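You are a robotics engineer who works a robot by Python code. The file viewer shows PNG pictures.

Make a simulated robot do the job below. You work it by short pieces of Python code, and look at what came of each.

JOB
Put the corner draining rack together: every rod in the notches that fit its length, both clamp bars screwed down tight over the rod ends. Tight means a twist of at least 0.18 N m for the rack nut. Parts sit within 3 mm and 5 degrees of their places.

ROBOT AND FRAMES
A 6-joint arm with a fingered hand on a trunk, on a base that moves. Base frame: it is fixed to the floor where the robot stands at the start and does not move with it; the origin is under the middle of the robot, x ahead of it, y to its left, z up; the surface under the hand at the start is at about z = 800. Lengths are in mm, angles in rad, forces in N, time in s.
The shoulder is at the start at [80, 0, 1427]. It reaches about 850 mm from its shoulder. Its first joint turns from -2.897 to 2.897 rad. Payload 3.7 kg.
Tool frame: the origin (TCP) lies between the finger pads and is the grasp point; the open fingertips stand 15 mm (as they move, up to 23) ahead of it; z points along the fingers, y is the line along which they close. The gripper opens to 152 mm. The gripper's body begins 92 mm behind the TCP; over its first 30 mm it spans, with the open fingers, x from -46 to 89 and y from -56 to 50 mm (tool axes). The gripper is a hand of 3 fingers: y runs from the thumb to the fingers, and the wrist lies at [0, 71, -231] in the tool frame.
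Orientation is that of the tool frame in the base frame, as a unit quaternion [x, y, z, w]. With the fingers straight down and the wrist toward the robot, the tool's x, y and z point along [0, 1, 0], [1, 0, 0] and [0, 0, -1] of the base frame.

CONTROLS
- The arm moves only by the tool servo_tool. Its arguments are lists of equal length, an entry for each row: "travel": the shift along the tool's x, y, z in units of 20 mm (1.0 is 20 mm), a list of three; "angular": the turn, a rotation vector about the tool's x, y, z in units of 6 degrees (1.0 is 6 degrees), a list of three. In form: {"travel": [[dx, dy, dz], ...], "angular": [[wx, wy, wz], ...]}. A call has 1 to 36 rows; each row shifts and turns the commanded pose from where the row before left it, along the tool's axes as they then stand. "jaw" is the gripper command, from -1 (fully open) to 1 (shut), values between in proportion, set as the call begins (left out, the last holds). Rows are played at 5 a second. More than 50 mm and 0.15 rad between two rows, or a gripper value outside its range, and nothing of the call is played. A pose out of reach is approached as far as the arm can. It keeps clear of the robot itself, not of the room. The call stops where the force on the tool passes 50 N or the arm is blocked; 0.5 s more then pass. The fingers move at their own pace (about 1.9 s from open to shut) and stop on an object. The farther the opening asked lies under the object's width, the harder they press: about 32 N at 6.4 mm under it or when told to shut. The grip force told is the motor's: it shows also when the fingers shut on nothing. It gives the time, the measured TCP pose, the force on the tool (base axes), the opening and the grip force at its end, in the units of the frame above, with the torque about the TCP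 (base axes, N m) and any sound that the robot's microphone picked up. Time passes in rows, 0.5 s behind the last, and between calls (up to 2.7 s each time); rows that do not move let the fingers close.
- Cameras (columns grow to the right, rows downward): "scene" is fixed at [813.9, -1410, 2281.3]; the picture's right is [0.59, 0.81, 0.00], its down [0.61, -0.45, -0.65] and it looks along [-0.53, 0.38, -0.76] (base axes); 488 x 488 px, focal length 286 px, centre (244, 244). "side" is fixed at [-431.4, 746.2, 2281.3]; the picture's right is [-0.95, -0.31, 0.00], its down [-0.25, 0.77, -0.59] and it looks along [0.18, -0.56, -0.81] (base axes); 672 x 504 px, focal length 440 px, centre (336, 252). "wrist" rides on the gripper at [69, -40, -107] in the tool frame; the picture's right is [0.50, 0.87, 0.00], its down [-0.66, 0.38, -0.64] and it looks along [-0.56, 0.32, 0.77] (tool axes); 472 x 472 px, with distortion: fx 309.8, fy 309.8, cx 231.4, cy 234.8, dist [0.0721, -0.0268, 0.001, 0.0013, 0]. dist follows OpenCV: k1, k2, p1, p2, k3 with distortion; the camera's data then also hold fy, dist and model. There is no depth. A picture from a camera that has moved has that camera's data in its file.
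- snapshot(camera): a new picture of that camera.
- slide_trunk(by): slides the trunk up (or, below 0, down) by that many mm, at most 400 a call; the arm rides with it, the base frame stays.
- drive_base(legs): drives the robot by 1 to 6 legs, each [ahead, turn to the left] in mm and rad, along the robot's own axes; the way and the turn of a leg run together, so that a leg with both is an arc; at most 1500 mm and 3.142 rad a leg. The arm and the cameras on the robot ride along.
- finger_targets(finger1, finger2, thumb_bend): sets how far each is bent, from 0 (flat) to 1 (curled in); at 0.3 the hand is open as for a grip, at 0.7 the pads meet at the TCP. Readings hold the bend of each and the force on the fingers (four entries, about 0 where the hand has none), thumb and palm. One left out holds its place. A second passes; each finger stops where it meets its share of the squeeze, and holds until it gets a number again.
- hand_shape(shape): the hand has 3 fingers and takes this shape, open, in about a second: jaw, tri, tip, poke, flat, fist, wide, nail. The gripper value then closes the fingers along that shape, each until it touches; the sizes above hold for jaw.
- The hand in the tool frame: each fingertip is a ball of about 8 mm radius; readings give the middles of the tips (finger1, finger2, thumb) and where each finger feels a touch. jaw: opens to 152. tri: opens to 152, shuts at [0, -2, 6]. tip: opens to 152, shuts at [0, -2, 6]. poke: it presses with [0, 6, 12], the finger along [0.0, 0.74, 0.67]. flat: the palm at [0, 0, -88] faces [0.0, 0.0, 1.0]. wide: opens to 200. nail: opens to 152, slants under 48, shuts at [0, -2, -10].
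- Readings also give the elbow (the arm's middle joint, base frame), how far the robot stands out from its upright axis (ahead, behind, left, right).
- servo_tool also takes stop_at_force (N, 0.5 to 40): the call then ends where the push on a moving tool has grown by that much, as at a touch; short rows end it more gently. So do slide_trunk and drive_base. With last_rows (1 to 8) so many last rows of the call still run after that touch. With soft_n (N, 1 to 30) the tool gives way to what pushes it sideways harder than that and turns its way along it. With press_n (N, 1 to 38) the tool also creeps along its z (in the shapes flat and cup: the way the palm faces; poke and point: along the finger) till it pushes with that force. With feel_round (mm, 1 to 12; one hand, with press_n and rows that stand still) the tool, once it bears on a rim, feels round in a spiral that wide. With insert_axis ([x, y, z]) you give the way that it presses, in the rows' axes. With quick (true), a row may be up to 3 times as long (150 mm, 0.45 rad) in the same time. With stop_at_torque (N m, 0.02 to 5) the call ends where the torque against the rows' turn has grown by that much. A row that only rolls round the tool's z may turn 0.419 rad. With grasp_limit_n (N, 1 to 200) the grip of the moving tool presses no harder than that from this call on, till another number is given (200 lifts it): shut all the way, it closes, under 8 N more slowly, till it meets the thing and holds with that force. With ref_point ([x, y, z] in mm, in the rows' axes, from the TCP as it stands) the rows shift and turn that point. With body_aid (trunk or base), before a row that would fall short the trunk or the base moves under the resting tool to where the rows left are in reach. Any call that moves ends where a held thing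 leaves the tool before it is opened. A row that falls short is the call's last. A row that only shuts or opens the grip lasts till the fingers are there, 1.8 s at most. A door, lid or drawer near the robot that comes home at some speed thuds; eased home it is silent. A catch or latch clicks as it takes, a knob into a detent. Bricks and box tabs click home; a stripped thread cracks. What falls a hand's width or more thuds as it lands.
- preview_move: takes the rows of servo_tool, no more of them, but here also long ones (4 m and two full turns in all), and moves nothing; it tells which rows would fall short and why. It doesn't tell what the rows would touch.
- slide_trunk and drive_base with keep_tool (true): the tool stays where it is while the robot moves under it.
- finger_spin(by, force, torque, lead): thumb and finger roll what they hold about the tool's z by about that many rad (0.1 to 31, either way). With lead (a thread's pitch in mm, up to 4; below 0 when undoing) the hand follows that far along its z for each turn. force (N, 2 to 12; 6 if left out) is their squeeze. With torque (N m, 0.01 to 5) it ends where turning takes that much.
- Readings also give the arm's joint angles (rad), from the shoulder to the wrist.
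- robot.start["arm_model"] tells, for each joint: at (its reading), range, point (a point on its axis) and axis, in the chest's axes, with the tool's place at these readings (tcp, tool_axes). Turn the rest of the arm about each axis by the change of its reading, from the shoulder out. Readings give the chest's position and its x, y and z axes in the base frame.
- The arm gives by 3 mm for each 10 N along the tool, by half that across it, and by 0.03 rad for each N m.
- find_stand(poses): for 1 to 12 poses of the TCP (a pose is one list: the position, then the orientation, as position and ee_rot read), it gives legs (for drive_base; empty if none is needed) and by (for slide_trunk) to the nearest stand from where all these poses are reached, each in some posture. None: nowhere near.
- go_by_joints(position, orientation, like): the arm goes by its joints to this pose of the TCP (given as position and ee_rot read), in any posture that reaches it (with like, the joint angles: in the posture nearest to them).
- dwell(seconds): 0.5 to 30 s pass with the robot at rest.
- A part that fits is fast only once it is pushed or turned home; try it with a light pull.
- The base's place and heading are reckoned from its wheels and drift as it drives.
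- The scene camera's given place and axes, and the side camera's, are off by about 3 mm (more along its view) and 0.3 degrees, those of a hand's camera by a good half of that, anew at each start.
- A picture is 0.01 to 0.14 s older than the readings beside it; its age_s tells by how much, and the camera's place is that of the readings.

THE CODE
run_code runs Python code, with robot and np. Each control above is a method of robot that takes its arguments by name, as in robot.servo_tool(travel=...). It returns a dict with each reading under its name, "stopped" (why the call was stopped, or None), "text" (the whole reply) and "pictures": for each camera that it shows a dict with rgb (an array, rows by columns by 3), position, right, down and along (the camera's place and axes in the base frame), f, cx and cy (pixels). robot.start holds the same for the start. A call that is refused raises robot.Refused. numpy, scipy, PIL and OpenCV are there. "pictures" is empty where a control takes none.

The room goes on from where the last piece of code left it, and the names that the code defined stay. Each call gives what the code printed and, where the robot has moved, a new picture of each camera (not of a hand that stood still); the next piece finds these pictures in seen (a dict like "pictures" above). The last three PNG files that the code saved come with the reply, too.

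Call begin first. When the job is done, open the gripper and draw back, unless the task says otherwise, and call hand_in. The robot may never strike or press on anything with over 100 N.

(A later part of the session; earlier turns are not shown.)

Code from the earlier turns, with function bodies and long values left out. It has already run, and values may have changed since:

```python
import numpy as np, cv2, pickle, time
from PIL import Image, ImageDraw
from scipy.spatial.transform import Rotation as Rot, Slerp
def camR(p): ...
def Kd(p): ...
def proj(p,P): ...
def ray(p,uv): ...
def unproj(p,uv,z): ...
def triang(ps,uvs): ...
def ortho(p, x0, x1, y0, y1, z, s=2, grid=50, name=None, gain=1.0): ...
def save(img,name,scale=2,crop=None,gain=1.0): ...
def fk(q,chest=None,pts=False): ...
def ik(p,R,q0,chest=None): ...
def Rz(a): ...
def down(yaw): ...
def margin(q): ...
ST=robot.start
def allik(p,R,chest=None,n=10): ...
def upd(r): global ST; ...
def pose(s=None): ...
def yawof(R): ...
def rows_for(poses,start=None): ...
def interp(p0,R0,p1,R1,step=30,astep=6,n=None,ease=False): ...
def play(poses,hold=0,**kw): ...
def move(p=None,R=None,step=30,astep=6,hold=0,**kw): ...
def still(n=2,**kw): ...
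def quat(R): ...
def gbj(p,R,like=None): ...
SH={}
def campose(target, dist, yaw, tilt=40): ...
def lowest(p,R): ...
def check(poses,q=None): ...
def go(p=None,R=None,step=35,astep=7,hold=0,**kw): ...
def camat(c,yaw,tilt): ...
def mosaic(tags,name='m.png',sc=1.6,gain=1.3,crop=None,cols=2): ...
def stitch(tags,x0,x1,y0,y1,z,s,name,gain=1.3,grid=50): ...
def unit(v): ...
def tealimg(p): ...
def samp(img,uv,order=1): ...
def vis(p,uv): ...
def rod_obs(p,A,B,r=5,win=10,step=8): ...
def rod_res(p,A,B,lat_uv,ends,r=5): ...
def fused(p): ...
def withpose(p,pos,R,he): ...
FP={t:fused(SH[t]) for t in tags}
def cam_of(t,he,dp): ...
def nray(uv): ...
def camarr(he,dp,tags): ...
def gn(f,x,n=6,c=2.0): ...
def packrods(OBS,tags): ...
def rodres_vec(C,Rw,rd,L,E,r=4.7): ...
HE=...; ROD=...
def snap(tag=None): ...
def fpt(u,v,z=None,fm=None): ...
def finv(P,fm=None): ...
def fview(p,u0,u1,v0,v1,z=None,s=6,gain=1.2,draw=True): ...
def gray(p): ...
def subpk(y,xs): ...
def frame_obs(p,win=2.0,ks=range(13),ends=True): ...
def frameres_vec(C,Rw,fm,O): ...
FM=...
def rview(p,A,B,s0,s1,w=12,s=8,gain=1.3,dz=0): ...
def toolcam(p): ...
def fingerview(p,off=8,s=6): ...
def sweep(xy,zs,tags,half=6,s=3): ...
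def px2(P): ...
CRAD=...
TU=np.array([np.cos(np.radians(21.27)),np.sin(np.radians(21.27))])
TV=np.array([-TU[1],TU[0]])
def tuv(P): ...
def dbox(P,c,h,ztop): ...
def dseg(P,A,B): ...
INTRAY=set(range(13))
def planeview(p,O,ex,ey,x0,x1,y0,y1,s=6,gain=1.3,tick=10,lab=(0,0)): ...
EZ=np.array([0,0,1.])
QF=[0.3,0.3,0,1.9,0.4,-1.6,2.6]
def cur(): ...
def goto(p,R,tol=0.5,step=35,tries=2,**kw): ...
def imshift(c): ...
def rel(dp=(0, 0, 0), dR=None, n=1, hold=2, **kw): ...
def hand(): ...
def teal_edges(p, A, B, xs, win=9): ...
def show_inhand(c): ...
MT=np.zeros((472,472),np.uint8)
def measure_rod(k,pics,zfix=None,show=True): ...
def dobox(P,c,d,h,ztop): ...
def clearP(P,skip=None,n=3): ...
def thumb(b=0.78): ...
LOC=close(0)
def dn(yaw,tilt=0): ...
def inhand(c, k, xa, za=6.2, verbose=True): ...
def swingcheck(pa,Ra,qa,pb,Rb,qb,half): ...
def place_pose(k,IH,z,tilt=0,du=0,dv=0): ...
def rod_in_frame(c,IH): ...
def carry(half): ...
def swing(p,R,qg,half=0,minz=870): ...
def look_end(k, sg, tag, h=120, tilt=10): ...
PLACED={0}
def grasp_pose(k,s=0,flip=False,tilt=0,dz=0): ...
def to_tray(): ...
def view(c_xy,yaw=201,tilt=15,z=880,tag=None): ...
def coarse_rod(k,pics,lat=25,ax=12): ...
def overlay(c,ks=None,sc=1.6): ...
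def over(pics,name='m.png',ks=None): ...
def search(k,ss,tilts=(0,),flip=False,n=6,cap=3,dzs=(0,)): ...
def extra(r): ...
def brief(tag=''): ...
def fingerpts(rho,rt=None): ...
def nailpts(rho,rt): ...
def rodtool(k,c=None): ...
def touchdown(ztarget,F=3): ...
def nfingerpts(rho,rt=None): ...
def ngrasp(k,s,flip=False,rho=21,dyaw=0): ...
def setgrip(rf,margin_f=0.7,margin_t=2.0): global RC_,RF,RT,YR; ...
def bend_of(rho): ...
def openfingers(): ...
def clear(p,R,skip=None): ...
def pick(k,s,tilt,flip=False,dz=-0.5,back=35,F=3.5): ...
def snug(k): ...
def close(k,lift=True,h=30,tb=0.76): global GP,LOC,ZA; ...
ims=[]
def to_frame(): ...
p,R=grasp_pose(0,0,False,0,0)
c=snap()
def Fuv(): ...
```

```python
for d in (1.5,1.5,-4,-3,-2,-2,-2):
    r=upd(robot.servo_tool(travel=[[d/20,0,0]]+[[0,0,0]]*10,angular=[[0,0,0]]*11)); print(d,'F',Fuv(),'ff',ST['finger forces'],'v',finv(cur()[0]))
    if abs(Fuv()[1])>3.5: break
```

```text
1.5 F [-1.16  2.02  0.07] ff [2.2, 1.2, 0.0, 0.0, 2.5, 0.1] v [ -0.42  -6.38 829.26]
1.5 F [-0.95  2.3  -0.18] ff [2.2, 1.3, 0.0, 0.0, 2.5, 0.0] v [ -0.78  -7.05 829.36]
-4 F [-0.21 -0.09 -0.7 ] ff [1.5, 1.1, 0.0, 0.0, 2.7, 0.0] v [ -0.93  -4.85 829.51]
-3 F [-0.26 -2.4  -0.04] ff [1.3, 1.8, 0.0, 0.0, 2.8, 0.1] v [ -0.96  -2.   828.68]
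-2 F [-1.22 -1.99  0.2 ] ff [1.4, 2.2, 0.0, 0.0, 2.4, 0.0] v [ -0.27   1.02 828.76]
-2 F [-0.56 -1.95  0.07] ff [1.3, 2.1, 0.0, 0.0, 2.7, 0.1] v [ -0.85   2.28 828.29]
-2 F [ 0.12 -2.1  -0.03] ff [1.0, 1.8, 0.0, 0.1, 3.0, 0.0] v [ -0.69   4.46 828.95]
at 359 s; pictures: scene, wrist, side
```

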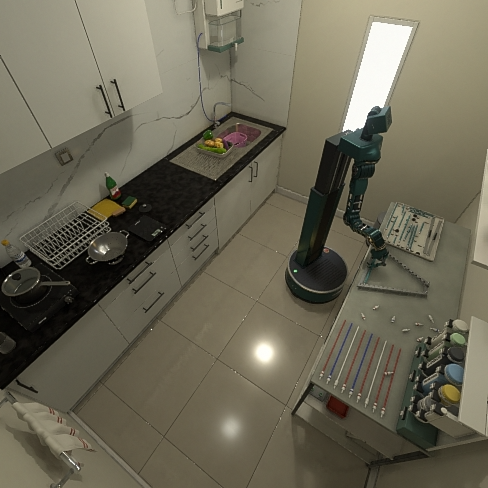

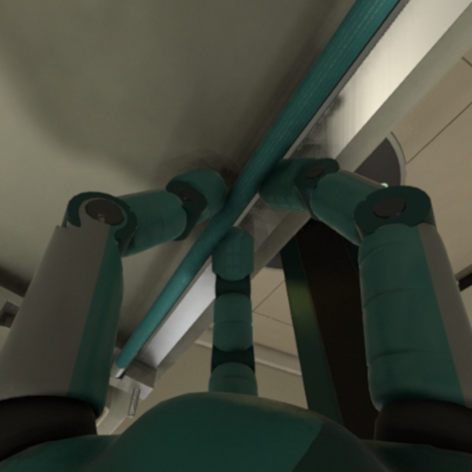

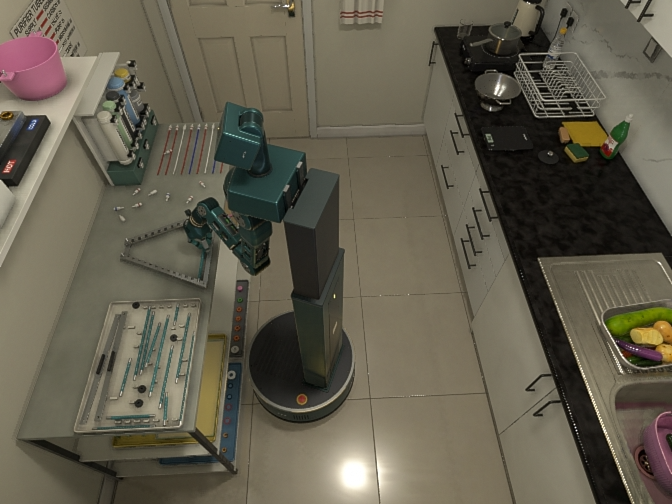

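```python
rel(np.r_[-TV*2,0]); thumb(0.645); rel(np.r_[-TU*2.5,0.5]); rel((0,0,50),n=6)
goto(fpt(120,0,870),dn(201.3),tries=1)
r=upd(robot.hand_shape(shape='nail')); still(12,jaw=0.66); hand()
goto(fpt(120,0,808),dn(201.3),step=12)
touchdown(797); print(cur()[0]); 
for n in (3,8):
    still(8,press_n=n); brief(); hand(); print(cur()[0])
still(8,jaw=0.76,press_n=3); brief(); hand(); print(cur()[0])
rel((0,0,30),n=3)
```

```text
>> touch: [[18.6, 3.6, 6.3], [-18.0, 4.0, 5.9], [0.2, -5.7, 5.3]]
  >> touch: [[19.1, 2.2, 5.5], [-18.8, 4.3, 6.3], -]
  >> stopped in row 3: the held thing left the tool; the commanded pose is 
   tips [[17.6, 11.0, -10.6], [-17.1, 11.5, -10.0], [0.4, -20.8, -10.2]] ff [0.1, 0.0, 0.0, 0.2, 0.0, 0.1] gap 24.6 gf 0.1 meanF [-0.03, -0.04, -0.1]
  >> touch: [[17.9, 10.8, -2.8], [-18.1, 11.3, -1.9], -] | stopped in row 4: the force on the tool changed by as much as was aske
td t375 p [541.8 -67.8 798.1] yaw 201.4 tilt 0.3 F [-0.4, 0.1, 1.6] T [0.0, 0.04, -0.02] gap 26.2 gf 0.1 q [ 0.23  0.33  0.    1.53  0.39 -1.28  2.53] STOP
   tips [[17.6, 11.0, -10.6], [-17.1, 11.5, -10.0], [0.4, -20.8, -10.2]] ff [0.2, 0.4, 0.0, 0.1, 0.0, 0.0] gap 26.2 gf 0.1 meanF [0.2, -0.05, 0.06]
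[541.1  -67.5  798.35]
  >> touch: [-, [-17.4, 11.3, -1.7], [-0.5, -20.3, -2.1]]
 t377 p [542.  -67.8 798.2] yaw 201.6 tilt 0.5 F [0.3, 0.8, 3.0] T [0.03, -0.02, 0.03] gap 26.0 gf 0.1 q [ 0.23  0.33  0.    1.53  0.39 -1.27  2.53] 
   tips [[17.6, 11.0, -10.6], [-17.1, 11.5, -10.0], [0.4, -20.8, -10.2]] ff [0.3, 1.1, 0.1, 0.1, 1.7, 0.0] gap 26.0 gf 0.1 meanF [-0.12, -0.04, 2.6]
[541.44 -67.43 798.4 ]
  >> touch: [[17.1, 11.2, -2.8], [-18.4, 10.0, -1.5], [-0.4, -20.2, -2.4]]
 t378 p [542.1 -67.8 798. ] yaw 201.6 tilt 0.5 F [-0.1, 0.5, 7.4] T [0.08, 0.02, 0.02] gap 26.0 gf 0.0 q [ 0.23  0.33  0.    1.52  0.39 -1.27  2.53] 
   tips [[17.6, 11.0, -10.6], [-17.1, 11.5, -10.0], [0.4, -20.8, -10.2]] ff [0.9, 5.0, 0.0, 0.1, 2.1, 0.0] gap 26.0 gf 0.0 meanF [-0.88, -0.11, 7.15]
[541.51 -67.55 797.87]
  >> touch: [-, -, [0.0, -14.6, -4.0]] | stopped in row 3: the held thing left the tool; the commanded pose is 
 t380 p [541.2 -67.9 796.7] yaw 201.5 tilt 0.2 F [-0.2, 0.3, 1.5] T [0.02, -0.01, 0.01] gap 16.4 gf 5.8 q [ 0.23  0.33  0.    1.52  0.39 -1.27  2.53] STOP
   tips [[11.2, 6.9, -13.5], [-11.3, 6.6, -12.6], [-1.0, -15.5, -12.2]] ff [0.1, 0.1, 0.0, 0.0, 0.4, 0.0] gap 16.4 gf 5.8 meanF [-0.15, 0.2, 1.26]
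[540.87 -67.59 797.02]
  >> stopped in row 3: the held thing left the tool; the commanded pose is
at 381 s; pictures: scene, wrist, side
```

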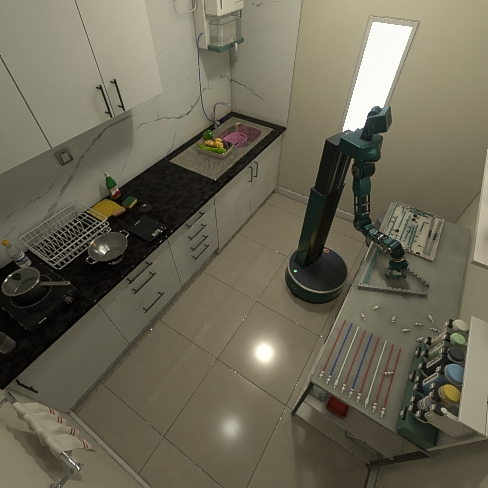

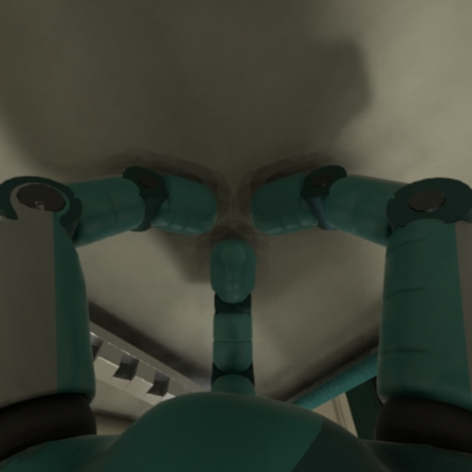

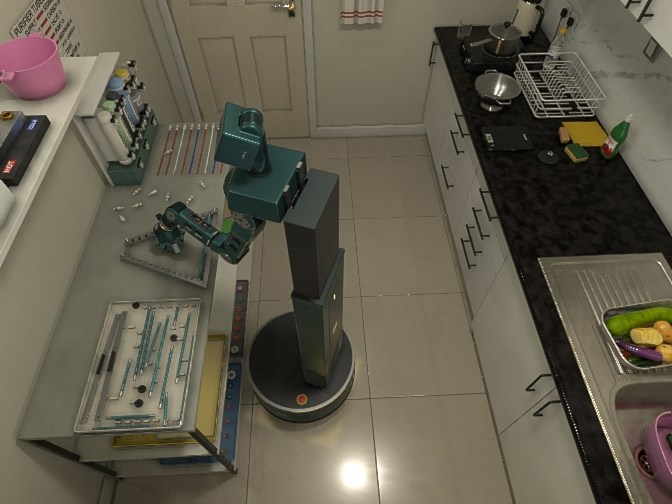

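```python
rel((0,0,50),n=3); r=upd(robot.hand_shape(shape='tip')); still(6,jaw=0.66,grasp_limit_n=10)
to_tray(); setgrip(22,0.5,1.0); openfingers()
pics=[view((440,400),z=900,tag='p0'),view((440,290),z=890,tag='p1')]
for k in (8,3,5,2): coarse_rod(k,pics,4,6); measure_rod(k,pics)
over(pics); search(8,range(10,30,2),(0,3,6),n=6,dzs=(0,))
```

```text
coarse 8 (np.float64(13.514793857359448), 4, -4, 6)
rod 8 moved [ 0.32 -1.02 -0.   -0.35 -0.36  0.  ] uv [492.3  240.31 483.3   96.31] n [(5, []), (6, [1])] rms 0.05
coarse 3 (np.float64(17.997759816305752), 0, 1, -4)
rod 3 moved [-0.15 -0.06 -0.02 -0.21 -0.09 -0.01] uv [530.18 284.37 533.05  29.29] n [(8, []), (11, [])] rms 0.10
coarse 5 (np.float64(17.76927569787628), 2, 2, -4)
rod 5 moved [-0.13  0.3  -0.02 -0.95 -0.03 -0.01] uv [512.74 265.06 514.63  53.97] n [(9, []), (11, [])] rms 0.09
coarse 2 (np.float64(16.943549944256223), 0, 0, -4)
rod 2 moved [ 1.84 -4.46  0.    2.18 -4.33 -0.  ] uv [459.62 343.08 457.47  66.35] n [(6, [0]), (10, [])] rms 0.04
8 (0.6, 14, 0, 0, [(-1.9, 'rod2'), (-1.1, 'rod5'), (1.2, 'cr14')])
8 (0.5, 16, 0, 0, [(-2.0, 'rod2'), (-0.9, 'rod5'), (2.6, 'cr14')])
8 (0.5, 18, 0, 0, [(-2.0, 'rod2'), (-0.8, 'rod5'), (4.0, 'cr14')])
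8 (0.4, 20, 0, 0, [(-2.1, 'rod2'), (-0.7, 'rod5'), (5.5, 'cr14')])
8 (0.4, 22, 0, 0, [(-2.1, 'rod2'), (-0.6, 'rod5'), (7.1, 'cr14')])
8 (0.1, 12, 0, 0, [(-1.9, 'rod2'), (-1.2, 'rod5'), (0.1, 'cr14')])
at 402 s; pictures: scene, wrist, side, m.png
```

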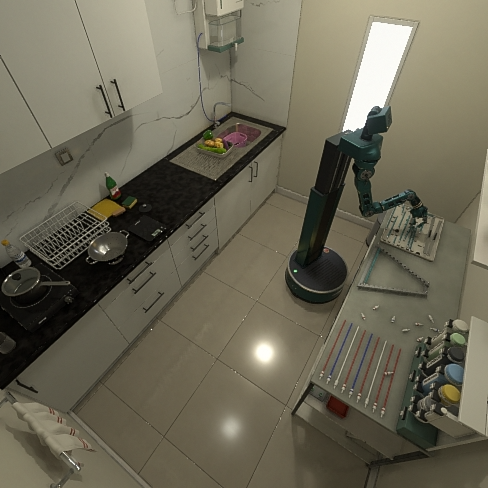

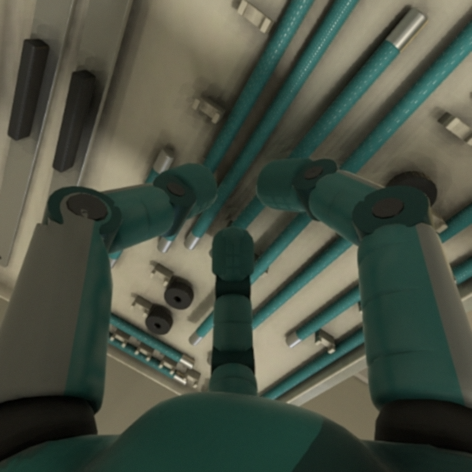

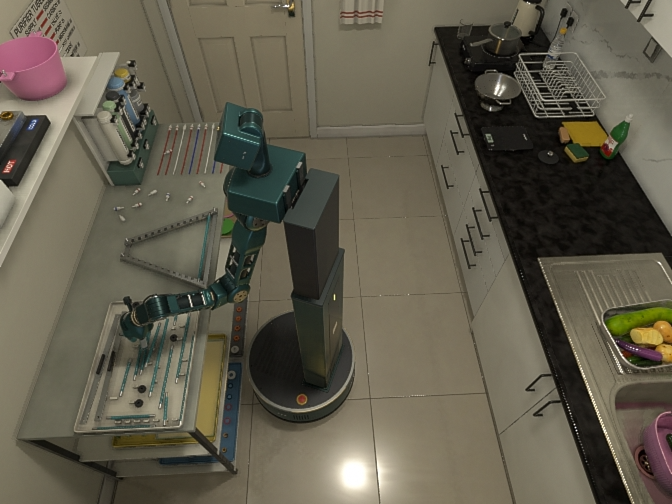

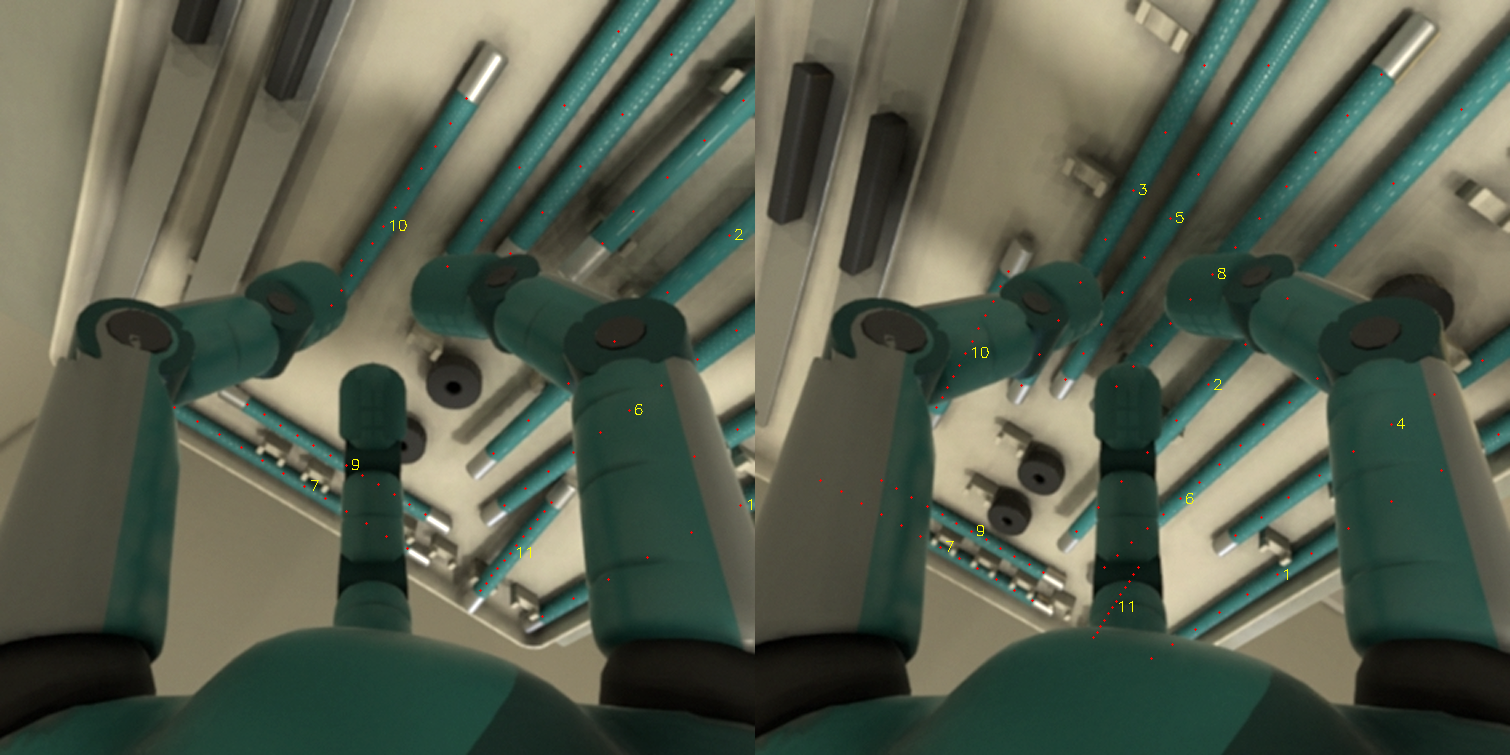

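```python
def fixz_cradle(k,ci,low_end,seat=818.6):
    # rod resting in cradle ci and with one end on the floor
    A,B=ROD[k]; d=unit((B-A)[:2]); L=np.linalg.norm((B-A)[:2]); sc=(CRAD[ci]-A[:2])@d
    sf=L+16 if low_end==1 else -16; sc+=3*np.sign(sf-sc)
    zf=lambda s: 809.1+(seat-809.1)*(s-sf)/(sc-sf)
    ROD[k][0,2]=zf(0); ROD[k][1,2]=zf(L); print('z',ROD[k][:,2])
for k,dv in ((3,-6),(5,-5.5)): ROD[k][:,:2]+=TV*dv
fixz_cradle(8,14,1); measure_rod(8,pics)
setgrip(20.5,0.5,1.0); openfingers(); search(8,range(4,24,2),(0,3),n=4,dzs=(0,))
if pick(8,12,0,dz=0): snug(8); IH=close(8,tb=0.73,h=18)
mosaic(['p0','p1','p2'],cols=3,sc=1.1)
```

```text
z [823.9  810.58]
rod 8 moved [-0.38  0.12 -0.    0.21  0.08  0.  ] uv [491.99 240.56 483.53  96.32] n [(5, []), (6, [1])] rms 0.04
8 (1.0, 14, 0, 0, [(-1.5, 'rod2'), (-1.1, 'rod5'), (2.1, 'cr14')])
8 (0.8, 12, 0, 0, [(-1.4, 'rod2'), (-1.1, 'rod5'), (0.8, 'cr14')])
8 (0.8, 16, 0, 0, [(-1.7, 'rod2'), (-1.1, 'rod5'), (3.3, 'cr14')])
8 (0.7, 18, 0, 0, [(-1.8, 'rod2'), (-1.1, 'rod5'), (4.7, 'cr14')])
[(-1.4, 'rod2'), (-1.1, 'rod5'), (0.8, 'cr14')]
down t408 p [394.5 321.5 821.5] yaw 198.0 tilt 5.4 F [-0.5, 0.1, -0.7] T [0.0, -0.01, 0.02] gap 18.3 gf 0.1 q [-0.83  0.26  0.    1.72 -0.26 -1.33 -2.62] 
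err [ 0.59 -0.35 -0.43] rod in tool [-85.08  -3.04   5.92  60.02  -2.98   5.4 ]
snug 2.1523213818765417
  >> touch: [-, [-25.6, 7.7, 5.3], -]
  >> touch: [[19.7, 5.2, 9.4], [-23.5, 6.4, 6.0], [0.0, -5.2, 7.2]]
   tips [[19.3, 12.0, 7.4], [-18.9, 11.2, 6.5], [-1.0, -11.0, 8.1]] ff [4.8, 6.5, 0.0, 0.0, 7.1, 0.1] gap 14.7 gf 8.7 meanF [-0.73, -2.5, 0.51]
expected in hand [-85.3   -0.51   6.7   59.8   -0.26   6.21]
inhand [-85.09  -0.6    5.9 ] [60.02 -0.75  6.72] n 10 [0, 1] res [-0.05  0.08  0.11  0.43 -0.05 -0.66  0.47 -0.02]
  >> touch: [[20.5, 6.3, 6.0], [-20.2, 5.9, 5.3], [0.1, -3.5, 4.8]]
   tips [[21.4, 12.0, 6.6], [-20.7, 12.0, 6.7], [-0.2, -9.6, 6.1]] ff [5.5, 5.6, 0.0, 0.0, 11.3, 0.0] gap 14.7 gf 11.0 meanF [0.26, 0.16, -0.32]
inhand [-85.43   0.27   5.99] [59.66  2.2   6.32] n 9 [0, 1] res [-0.04 -0.02 -0.03 -0.25 -0.33  0.74  0.19  0.27]
at 412 s; pictures: scene, wrist, side, m.png
```

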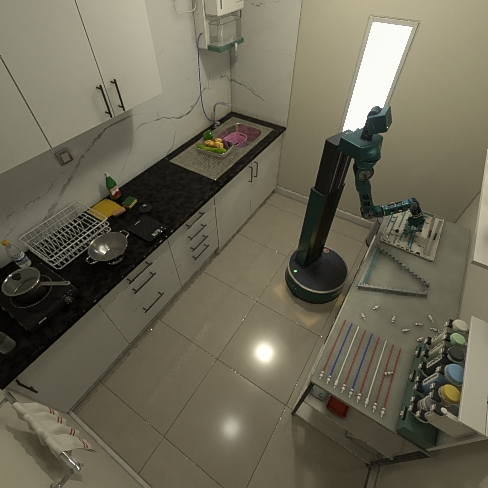

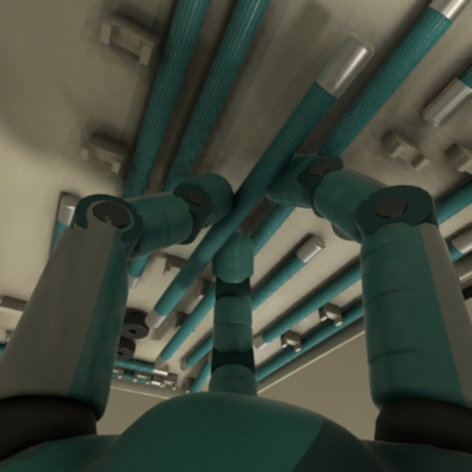

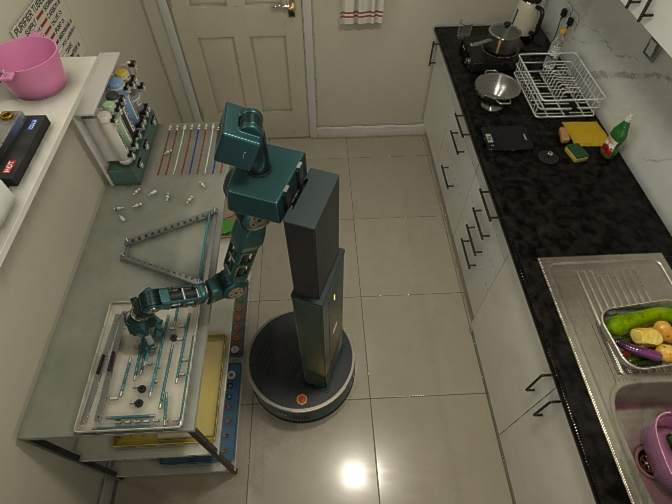

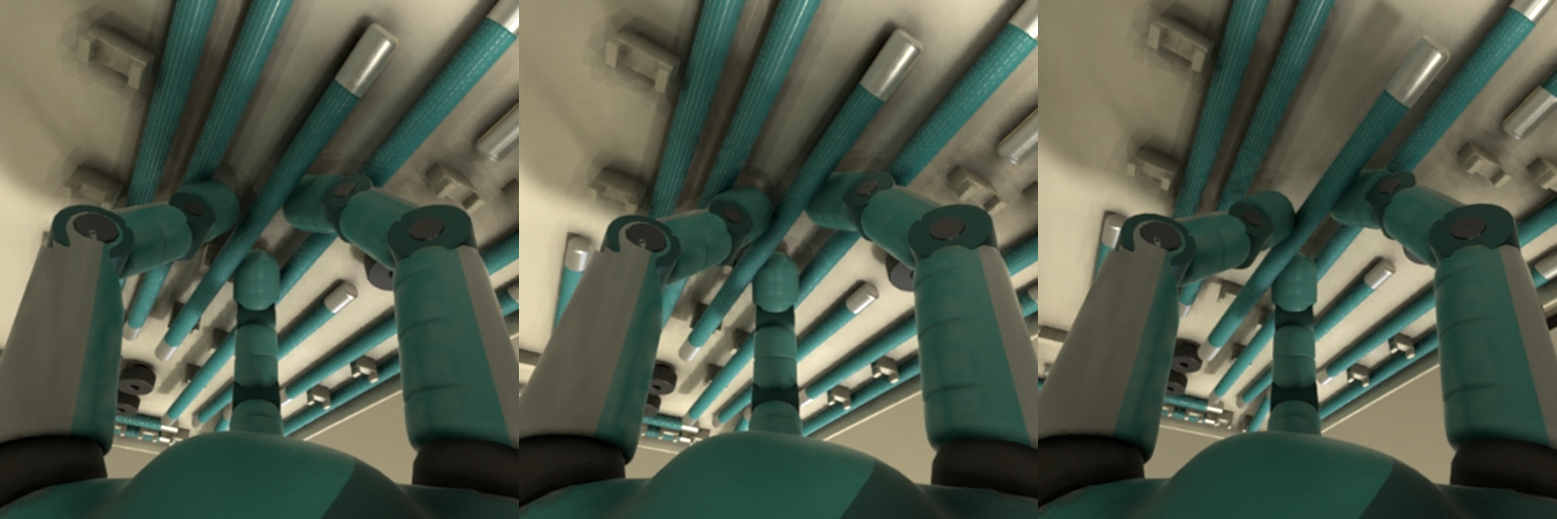

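```python
r=upd(robot.dwell(seconds=10)); extra(r); hand(); I2=inhand(snap(),8,LOC[0,0],ZA)
def carry(k,IH):
    half=np.abs(IH[:,0]).max()+20
    p,R=pose(); go([p[0],p[1],max(p[2],890)],R); z=950 if half<130 else 1000
    go([475,335,z],dn(201,18)); swing([550,-35,z],dn(201,18),QF,half,855); hand()
def hover(k,tilt):
    global IH
    p,R=place_pose(k,IH,880,tilt); goto(p,R,tries=1); IH=inhand(snap('p0'),k,LOC[0,0],ZA)
    p,R=place_pose(k,IH,838,tilt); goto(p,R,step=15); c=snap('p1'); IH=inhand(c,k,LOC[0,0],ZA); print('in frame',(rod_in_frame(c,IH)-[k*FM[4],0,0]).ravel()); brief()
if np.abs(I2-IH).max()<1.5:
    IH=I2; carry(8,IH); hover(8,3); mosaic(['p0','p1'])
```

```text
>> touch: [[20.8, 6.5, 5.7], [-20.5, 6.8, 4.6], [0.9, -3.8, 5.4]]
   tips [[21.4, 12.0, 6.6], [-20.7, 12.0, 6.7], [-0.2, -9.6, 6.1]] ff [5.5, 5.6, 0.0, 0.0, 11.4, 0.0] gap 14.7 gf 10.8 meanF [-0.05, -0.14, -0.38]
inhand [-85.43   0.27   5.98] [59.66  2.21  6.32] n 9 [0, 1] res [-0.04 -0.02 -0.03 -0.25 -0.33  0.74  0.19  0.27]
  >> touch: [[20.8, 6.7, 6.4], [-19.9, 6.2, 5.6], [0.3, -4.2, 5.4]]
  >> touch: [[21.6, 5.1, 6.1], [-20.1, 5.7, 4.1], [0.3, -3.3, 4.1]]
   tips [[21.4, 12.0, 6.6], [-21.6, 11.7, 6.7], [0.4, -9.5, 4.5]] ff [5.2, 5.4, 0.0, 0.0, 10.7, 0.1] gap 14.7 gf 10.8 meanF [-0.05, -0.14, -0.38]
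inhand [-85.47   0.5    6.03] [59.61  2.63  6.26] n 9 [0, 1] res [-0.04 -0.04 -0.05 -0.34 -0.36  0.97  0.13  0.29]
inhand [-85.53   0.47   6.11] [59.55  2.65  6.21] n 9 [0, 1] res [-0.03 -0.05 -0.08 -0.46 -0.35  0.97  0.06  0.3 ]
in frame [ -0.32  73.87 837.56   0.42 -71.22 838.11]
 t437 p [620.3 -49.  844.2] yaw 202.4 tilt 3.1 F [-0.1, 0.6, -0.9] T [0.02, 0.02, -0.01] gap 14.7 gf 10.6 q [ 0.17  0.56  0.    1.32  0.39 -1.22  2.57]
at 437 s; pictures: scene, wrist, side, m.png
```

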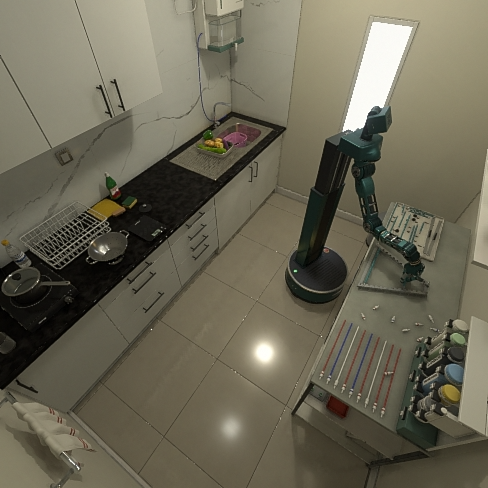

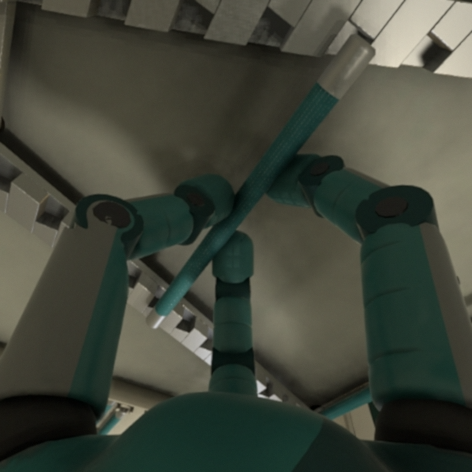

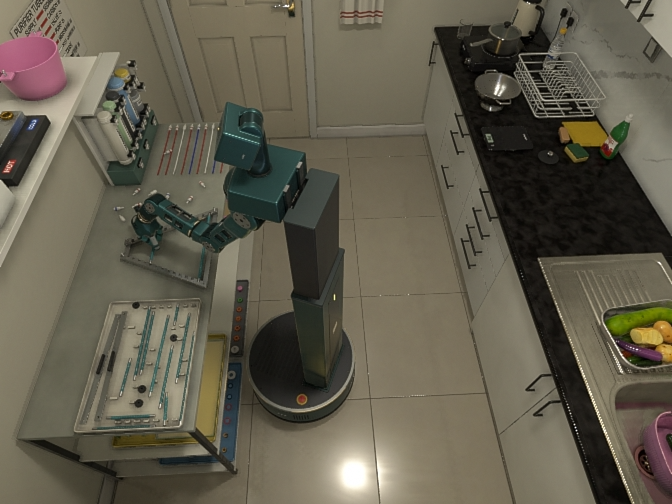

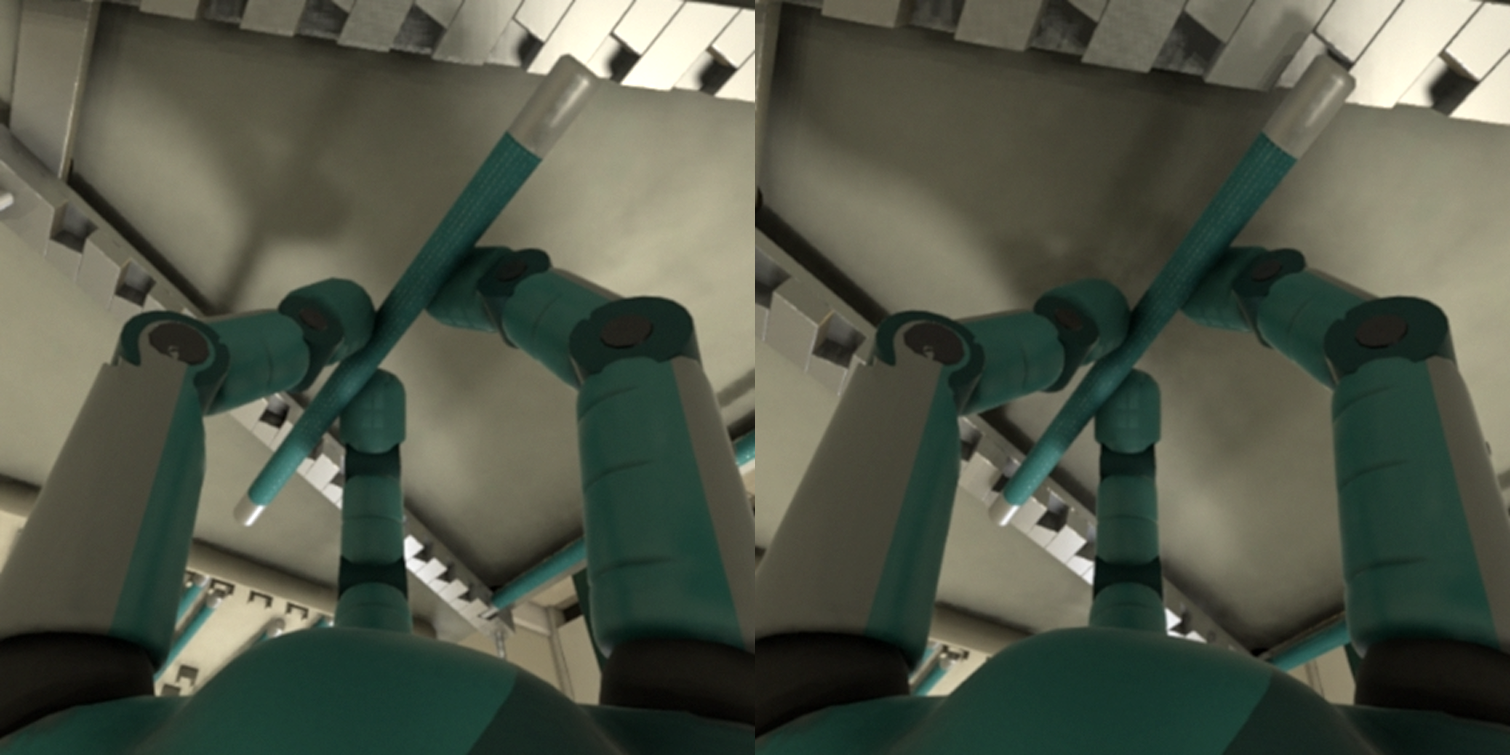

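```python
MG=MT.copy(); cv2.fillPoly(MG,[np.array([(0,300),(50,185),(150,165),(215,165),(240,195),(215,235),(135,262),(125,400),(0,472)])],255)
def localize(c,IHt=None,verbose=True):
    m=MG.copy()
    if IHt is not None:
        d=unit(IHt[1]-IHt[0]); P=np.linspace(IHt[0]-18*d,IHt[1]+18*d,30); tc=toolcam(c); uv=proj(tc,P)
        for q,X in zip(uv,P):
            if np.isfinite(q).all(): cv2.circle(m,tuple(q.round().astype(int)),int(8.5*310/np.linalg.norm(X-tc['position'])),255,-1)
    c['mask']=m; gray(c); FP['cur']=c['pose']; dp=np.zeros(6)
    for win in (2,1.3):
        cc=withpose(c,c['pose'][0]+dp[:3],Rot.from_rotvec(np.radians(dp[3:])).as_matrix()@c['pose'][1],HE)
        ob=[o for o in frame_obs(cc,win) if not (o[0]==1 and o[1] in PLACED)]
        if len(ob)<3: return c
        O=np.array([[0,*o[:4],*nray(o[4])[0]] for o in ob])
        f=lambda x: np.r_[frameres_vec(*camarr(HE,x[None],['cur']),FM,O)/np.where(O[:,1]==0,.25,.35),x[:3]/0.35,x[3:]/0.06]
        dp,cov,res=gn(f,dp,3,1.5)
    if verbose: print('  loc n',len(O),int(O[:,1].sum()),'dp',np.r_[tuv(dp[:3]),dp[2:]],'rms %.2f'%np.sqrt(np.mean(res[:len(O)]**2)))
    ps=(c['pose'][0]+dp[:3],Rot.from_rotvec(np.radians(dp[3:])).as_matrix()@c['pose'][1]); c=withpose(c,*ps,HE); c['pose']=ps; return c
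def state(k,tag=None):
    c=snap(); I=inhand(c,k,LOC[0,0],ZA,False); c=localize(c,I)
    if tag: SH[tag]=c
    W=rod_in_frame(c,I)-[k*FM[4],0,0]; print('  rod ends u',W[:,0],'v mid %.2f'%W[:,1].mean(),'z',W[:,2],'inhand',I[:,1:].ravel()); return c,I,W
def correct(c,I,W,z,n=1,lvl=True,**kw):
    L=W[0,1]-W[1,1]; yaw=(W[0,0]-W[1,0])/L; pit=-(W[0,2]-W[1,2])/L if lvl else 0
    dR=Rot.from_rotvec(EZ*yaw+np.r_[TU,0]*pit).as_matrix(); p,R=c['pose']; m=R@I.mean(0)
    dp=np.r_[-TU*W[:,0].mean()-TV*W[:,1].mean(),z-W[:,2].mean()]+m-dR@m
    return rel(dp,dR,n=n,**kw)
def seat(k,zrel=825.5):
    c,I,W=state(k)
    for i in range(5):
        correct(c,I,W,834.5,n=2); c,I,W=state(k,'p0')
        if abs(W[:,1].mean())<0.5 and np.abs(W[:,0]).max()<0.9: break
    correct(c,I,W*[0.5,0.5,1],zrel,n=4,lvl=False,stop_at_force=3.5); c,I2,W=state(k,'p1'); hand()
    return W[:,2].max()<zrel+2.7
def release(k,tb=0.66):
    thumb(tb); hand(); R=pose()[1]
    rel(R[:,1]*1.8-R[:,2]*2); rel(-R[:,2]*14,n=3); rel((0,0,25),n=2); PLACED.add(k); INTRAY.discard(k)
ok=seat(8,824.5); print(ok)
mosaic(['p0','p1'])
```

```text
loc n 5 2 dp [-0.11 -0.06 -0.02 -0.02 -0.01 -0.02] rms 0.33
  rod ends u [-0.39  0.28] v mid 1.27 z [837.53 838.11] inhand [0.46 6.11 2.65 6.21]
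  >> touch: [[21.1, 7.3, 6.4], [-21.1, 5.6, 3.9], [-1.0, -2.8, 5.3]]
  loc n 3 2 dp [-0.12 -0.23  0.06 -0.   -0.   -0.01] rms 0.28
  rod ends u [-0.24  0.17] v mid -0.33 z [835.05 834.35] inhand [0.47 6.07 2.65 6.23]
  >> touch: [[20.6, 6.6, 6.7], [-22.1, 6.2, 5.0], [0.6, -4.3, 4.8]]
  rod ends u [-0.31 -0.41] v mid 0.65 z [825.08 824.72] inhand [0.23 6.26 2.94 6.18]
   tips [[21.4, 12.0, 6.6], [-21.6, 11.7, 6.7], [0.4, -9.5, 4.5]] ff [5.5, 5.2, 0.0, 0.1, 10.6, 0.0] gap 14.7 gf 10.7 meanF [-0.3, 0.11, -0.12]
True
at 439 s; pictures: scene, wrist, side, m.png
```

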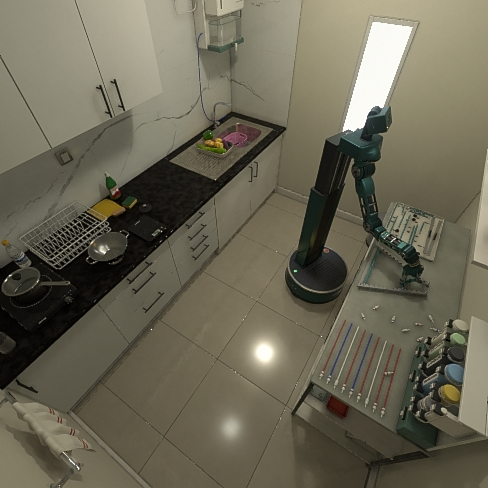

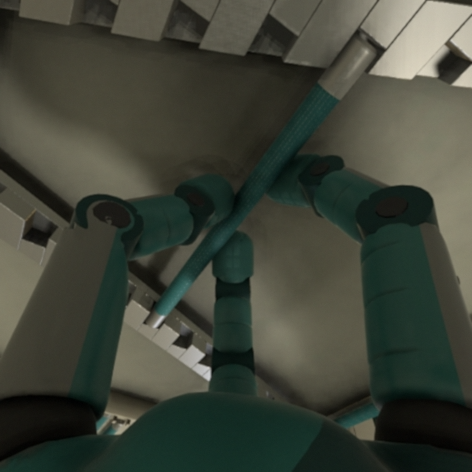

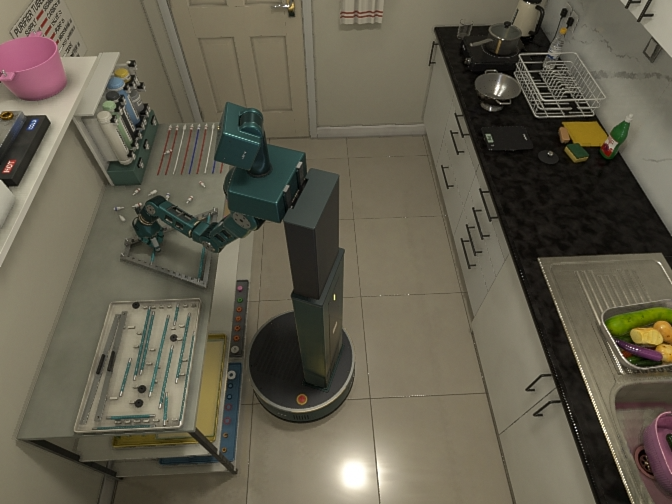

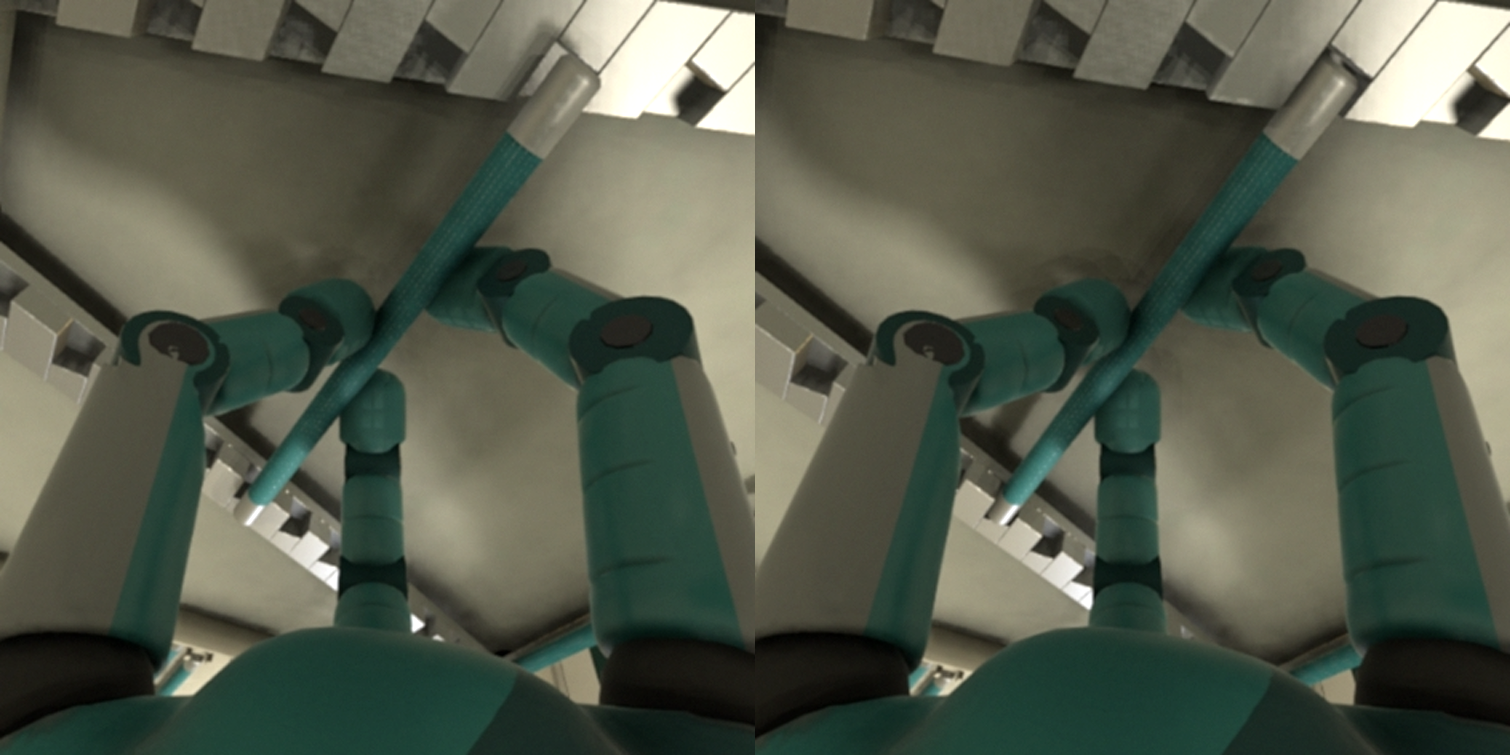

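```python
def erel(dp,n=1,hold=0,**kw):
    # relative move with an empty hand; goes on after a spurious 'held thing left' stop
    tgt=pose()[0]+np.array(dp,float)
    for i in range(4):
        r=rel(dp,n=n,hold=hold,**kw)
        if not (r['stopped'] and 'held thing' in r['stopped']): break
        dp=tgt-pose()[0]
        if np.linalg.norm(dp)<1: break
    return r
def release(k,tb=0.66):
    thumb(tb); hand(); R=pose()[1]
    erel(R[:,1]*1.8-R[:,2]*2); erel(-R[:,2]*14,n=3); erel((0,0,25),n=2,hold=2); PLACED.add(k); INTRAY.discard(k)
release(8); snap('p0')
to_tray(); setgrip(22,0.5,1.0); openfingers()
pics=[view((415,225),z=890,tag='p1'),view((370,380),z=890,tag='p2')]
measure_rod(2,pics); fixz_cradle(2,9,1); measure_rod(2,pics); measure_rod(6,pics); measure_rod(12,pics)
search(2,range(-30,30,2),(0,5),n=6,dzs=(0,))
Image.fromarray(np.hstack([save(SH['p0']['rgb'],None,1.1,gain=1.3)]+[overlay(c,sc=1.1) for c in pics])).save('m.png')
```

```text
>> touch: [[21.5, 6.4, 5.5], [-20.6, 4.7, 6.0], -]
   tips [[21.0, 11.4, 8.7], [-21.1, 12.1, 7.5], [0.7, -16.0, 4.7]] ff [1.4, 0.7, 0.0, 0.0, 0.0, 0.0] gap 19.0 gf 0.7 meanF [-1.52, -0.85, -0.68]
  >> touch: [[20.6, 4.2, 7.1], -, -] | stopped in row 1: the held thing left the tool; the commanded pose is 
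rod 2 moved [ 0.22  0.25 -0.08 -0.57  0.11 -0.01] uv [459.92 343.23 456.98  66.66] n [(22, [0, 1]), (8, [])] rms 0.12
z [820.19 809.71]
rod 2 moved [-0.57  0.56  0.12 -0.07  0.02 -0.  ] uv [459.6  343.96 456.92  66.7 ] n [(22, [0, 1]), (8, [])] rms 0.44
rod 6 moved [ 0.21 -0.27 -0.    0.3  -0.46 -0.  ] uv [425.19 378.33 422.11 189.26] n [(11, [0]), (9, [])] rms 0.10
rod 12 moved [-0.01  0.26 -0.    0.14  0.44 -0.  ] uv [428.21  76.87 428.39  19.78] n [(6, [0]), (0, [])] rms 0.01
2 (8.4, 0, 0, 0, [(8.2, 'rod6'), (8.4, 'cr14'), (11.3, 'nut2')])
2 (9.9, -2, 0, 0, [(8.3, 'rod6'), (9.9, 'cr10'), (10.4, 'cr14')])
2 (6.4, 2, 0, 0, [(6.4, 'cr14'), (8.2, 'rod6'), (9.8, 'nut2')])
2 (8.5, -4, 0, 0, [(8.3, 'rod6'), (8.5, 'cr10'), (12.4, 'cr14')])
2 (4.4, 4, 0, 0, [(4.4, 'cr14'), (8.2, 'rod6'), (8.3, 'nut2')])
2 (7.0, -6, 0, 0, [(7.0, 'cr10'), (8.3, 'rod6'), (14.4, 'cr14')])
at 459 s; pictures: scene, wrist, side, m.png
```

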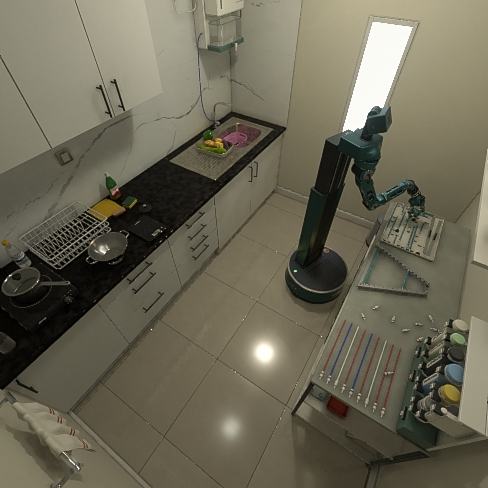

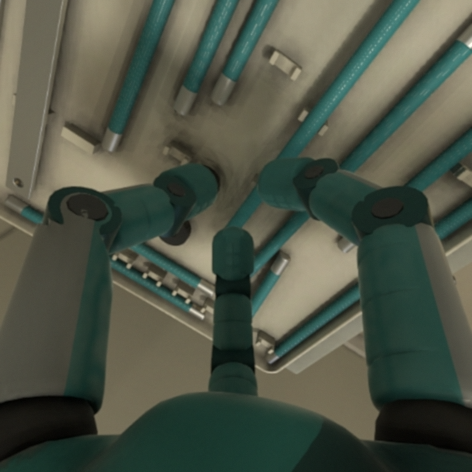

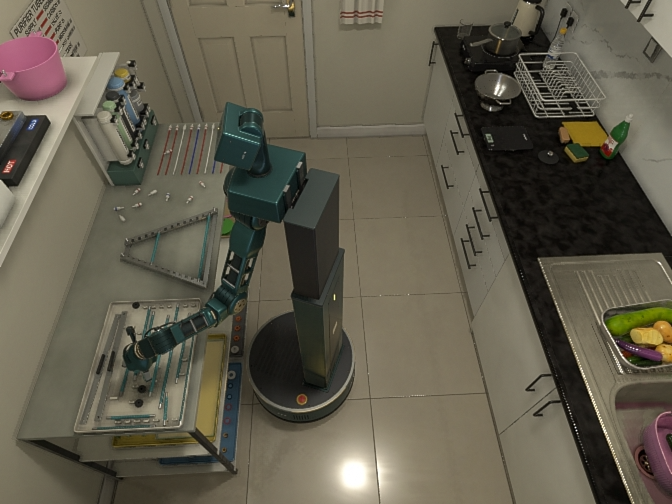

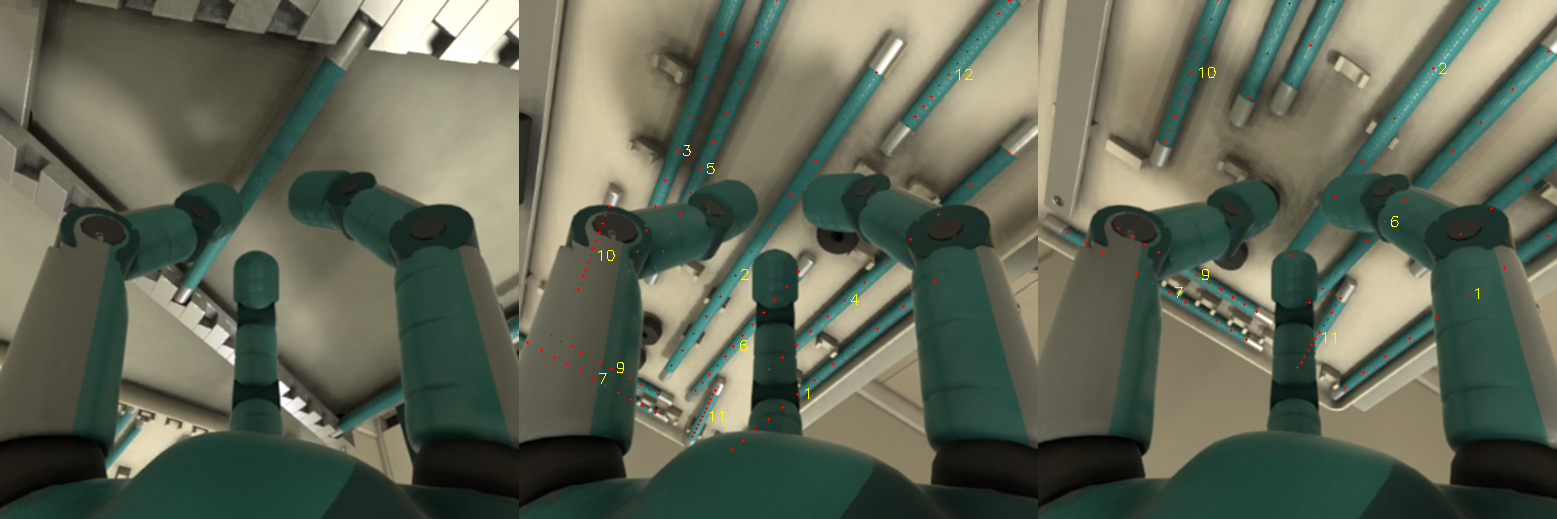

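```python
fixz_cradle(2,10,1); measure_rod(2,pics)
IH=None
if pick(2,-2,0,dz=0): snug(2); IH=close(2,tb=0.73,h=24)
mosaic(['p0','p1','p2'],cols=3,sc=1.1)
```

```text
z [823.17 809.87]
rod 2 moved [ 0.35 -0.2   0.05  0.03  0.02 -0.01] uv [459.85 343.64 456.95  66.71] n [(22, [0, 1]), (8, [])] rms 0.10
[(8.9, 'rod6'), (10.3, 'cr14'), (10.6, 'cr10')]
down t464 p [350.4 358.1 821.8] yaw 200.5 tilt 2.7 F [-0.2, 0.3, 0.4] T [0.02, -0.01, 0.01] gap 18.8 gf 0.3 q [-1.    0.29  0.    1.69 -0.37 -1.38 -2.53] 
err [ 0.44  0.08 -0.48] rod in tool [-136.74   -1.9     5.61  140.53   -2.62    5.45]
snug 1.7591535609792022
  >> touch: [-, [-20.1, 3.7, 6.0], -]
  >> touch: [[19.6, 6.6, 5.1], [-22.3, 6.8, 5.2], [-0.2, -3.4, 4.8]]
   tips [[20.5, 12.1, 5.9], [-21.3, 12.4, 6.1], [-0.1, -8.7, 6.0]] ff [5.6, 4.3, 0.1, 0.0, 10.3, 0.0] gap 14.2 gf 10.1 meanF [-0.15, 0.0, 0.16]
expected in hand [-137.21    0.61    5.24  140.06   -0.58    5.06]
inhand [-137.23    2.66    4.57] [139.84  -1.42   5.53] n 21 [0] res [-0.03 -0.   -0.04 -0.15  0.23  0.29 -0.29]
  >> touch: [[19.9, 6.2, 5.0], [-21.1, 6.2, 6.4], [0.7, -3.0, 3.9]]
   tips [[20.7, 12.5, 6.3], [-21.1, 11.7, 8.2], [-0.1, -8.7, 6.0]] ff [5.5, 5.4, 0.0, 0.0, 10.4, 0.1] gap 14.3 gf 10.2 meanF [-0.38, -0.04, -0.51]
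inhand [-137.21    1.44    5.07] [139.89   1.16   5.08] n 21 [] res [-0.    0.   -0.11  0.67  0.   -0.02]
at 468 s; pictures: scene, wrist, side, m.png
```

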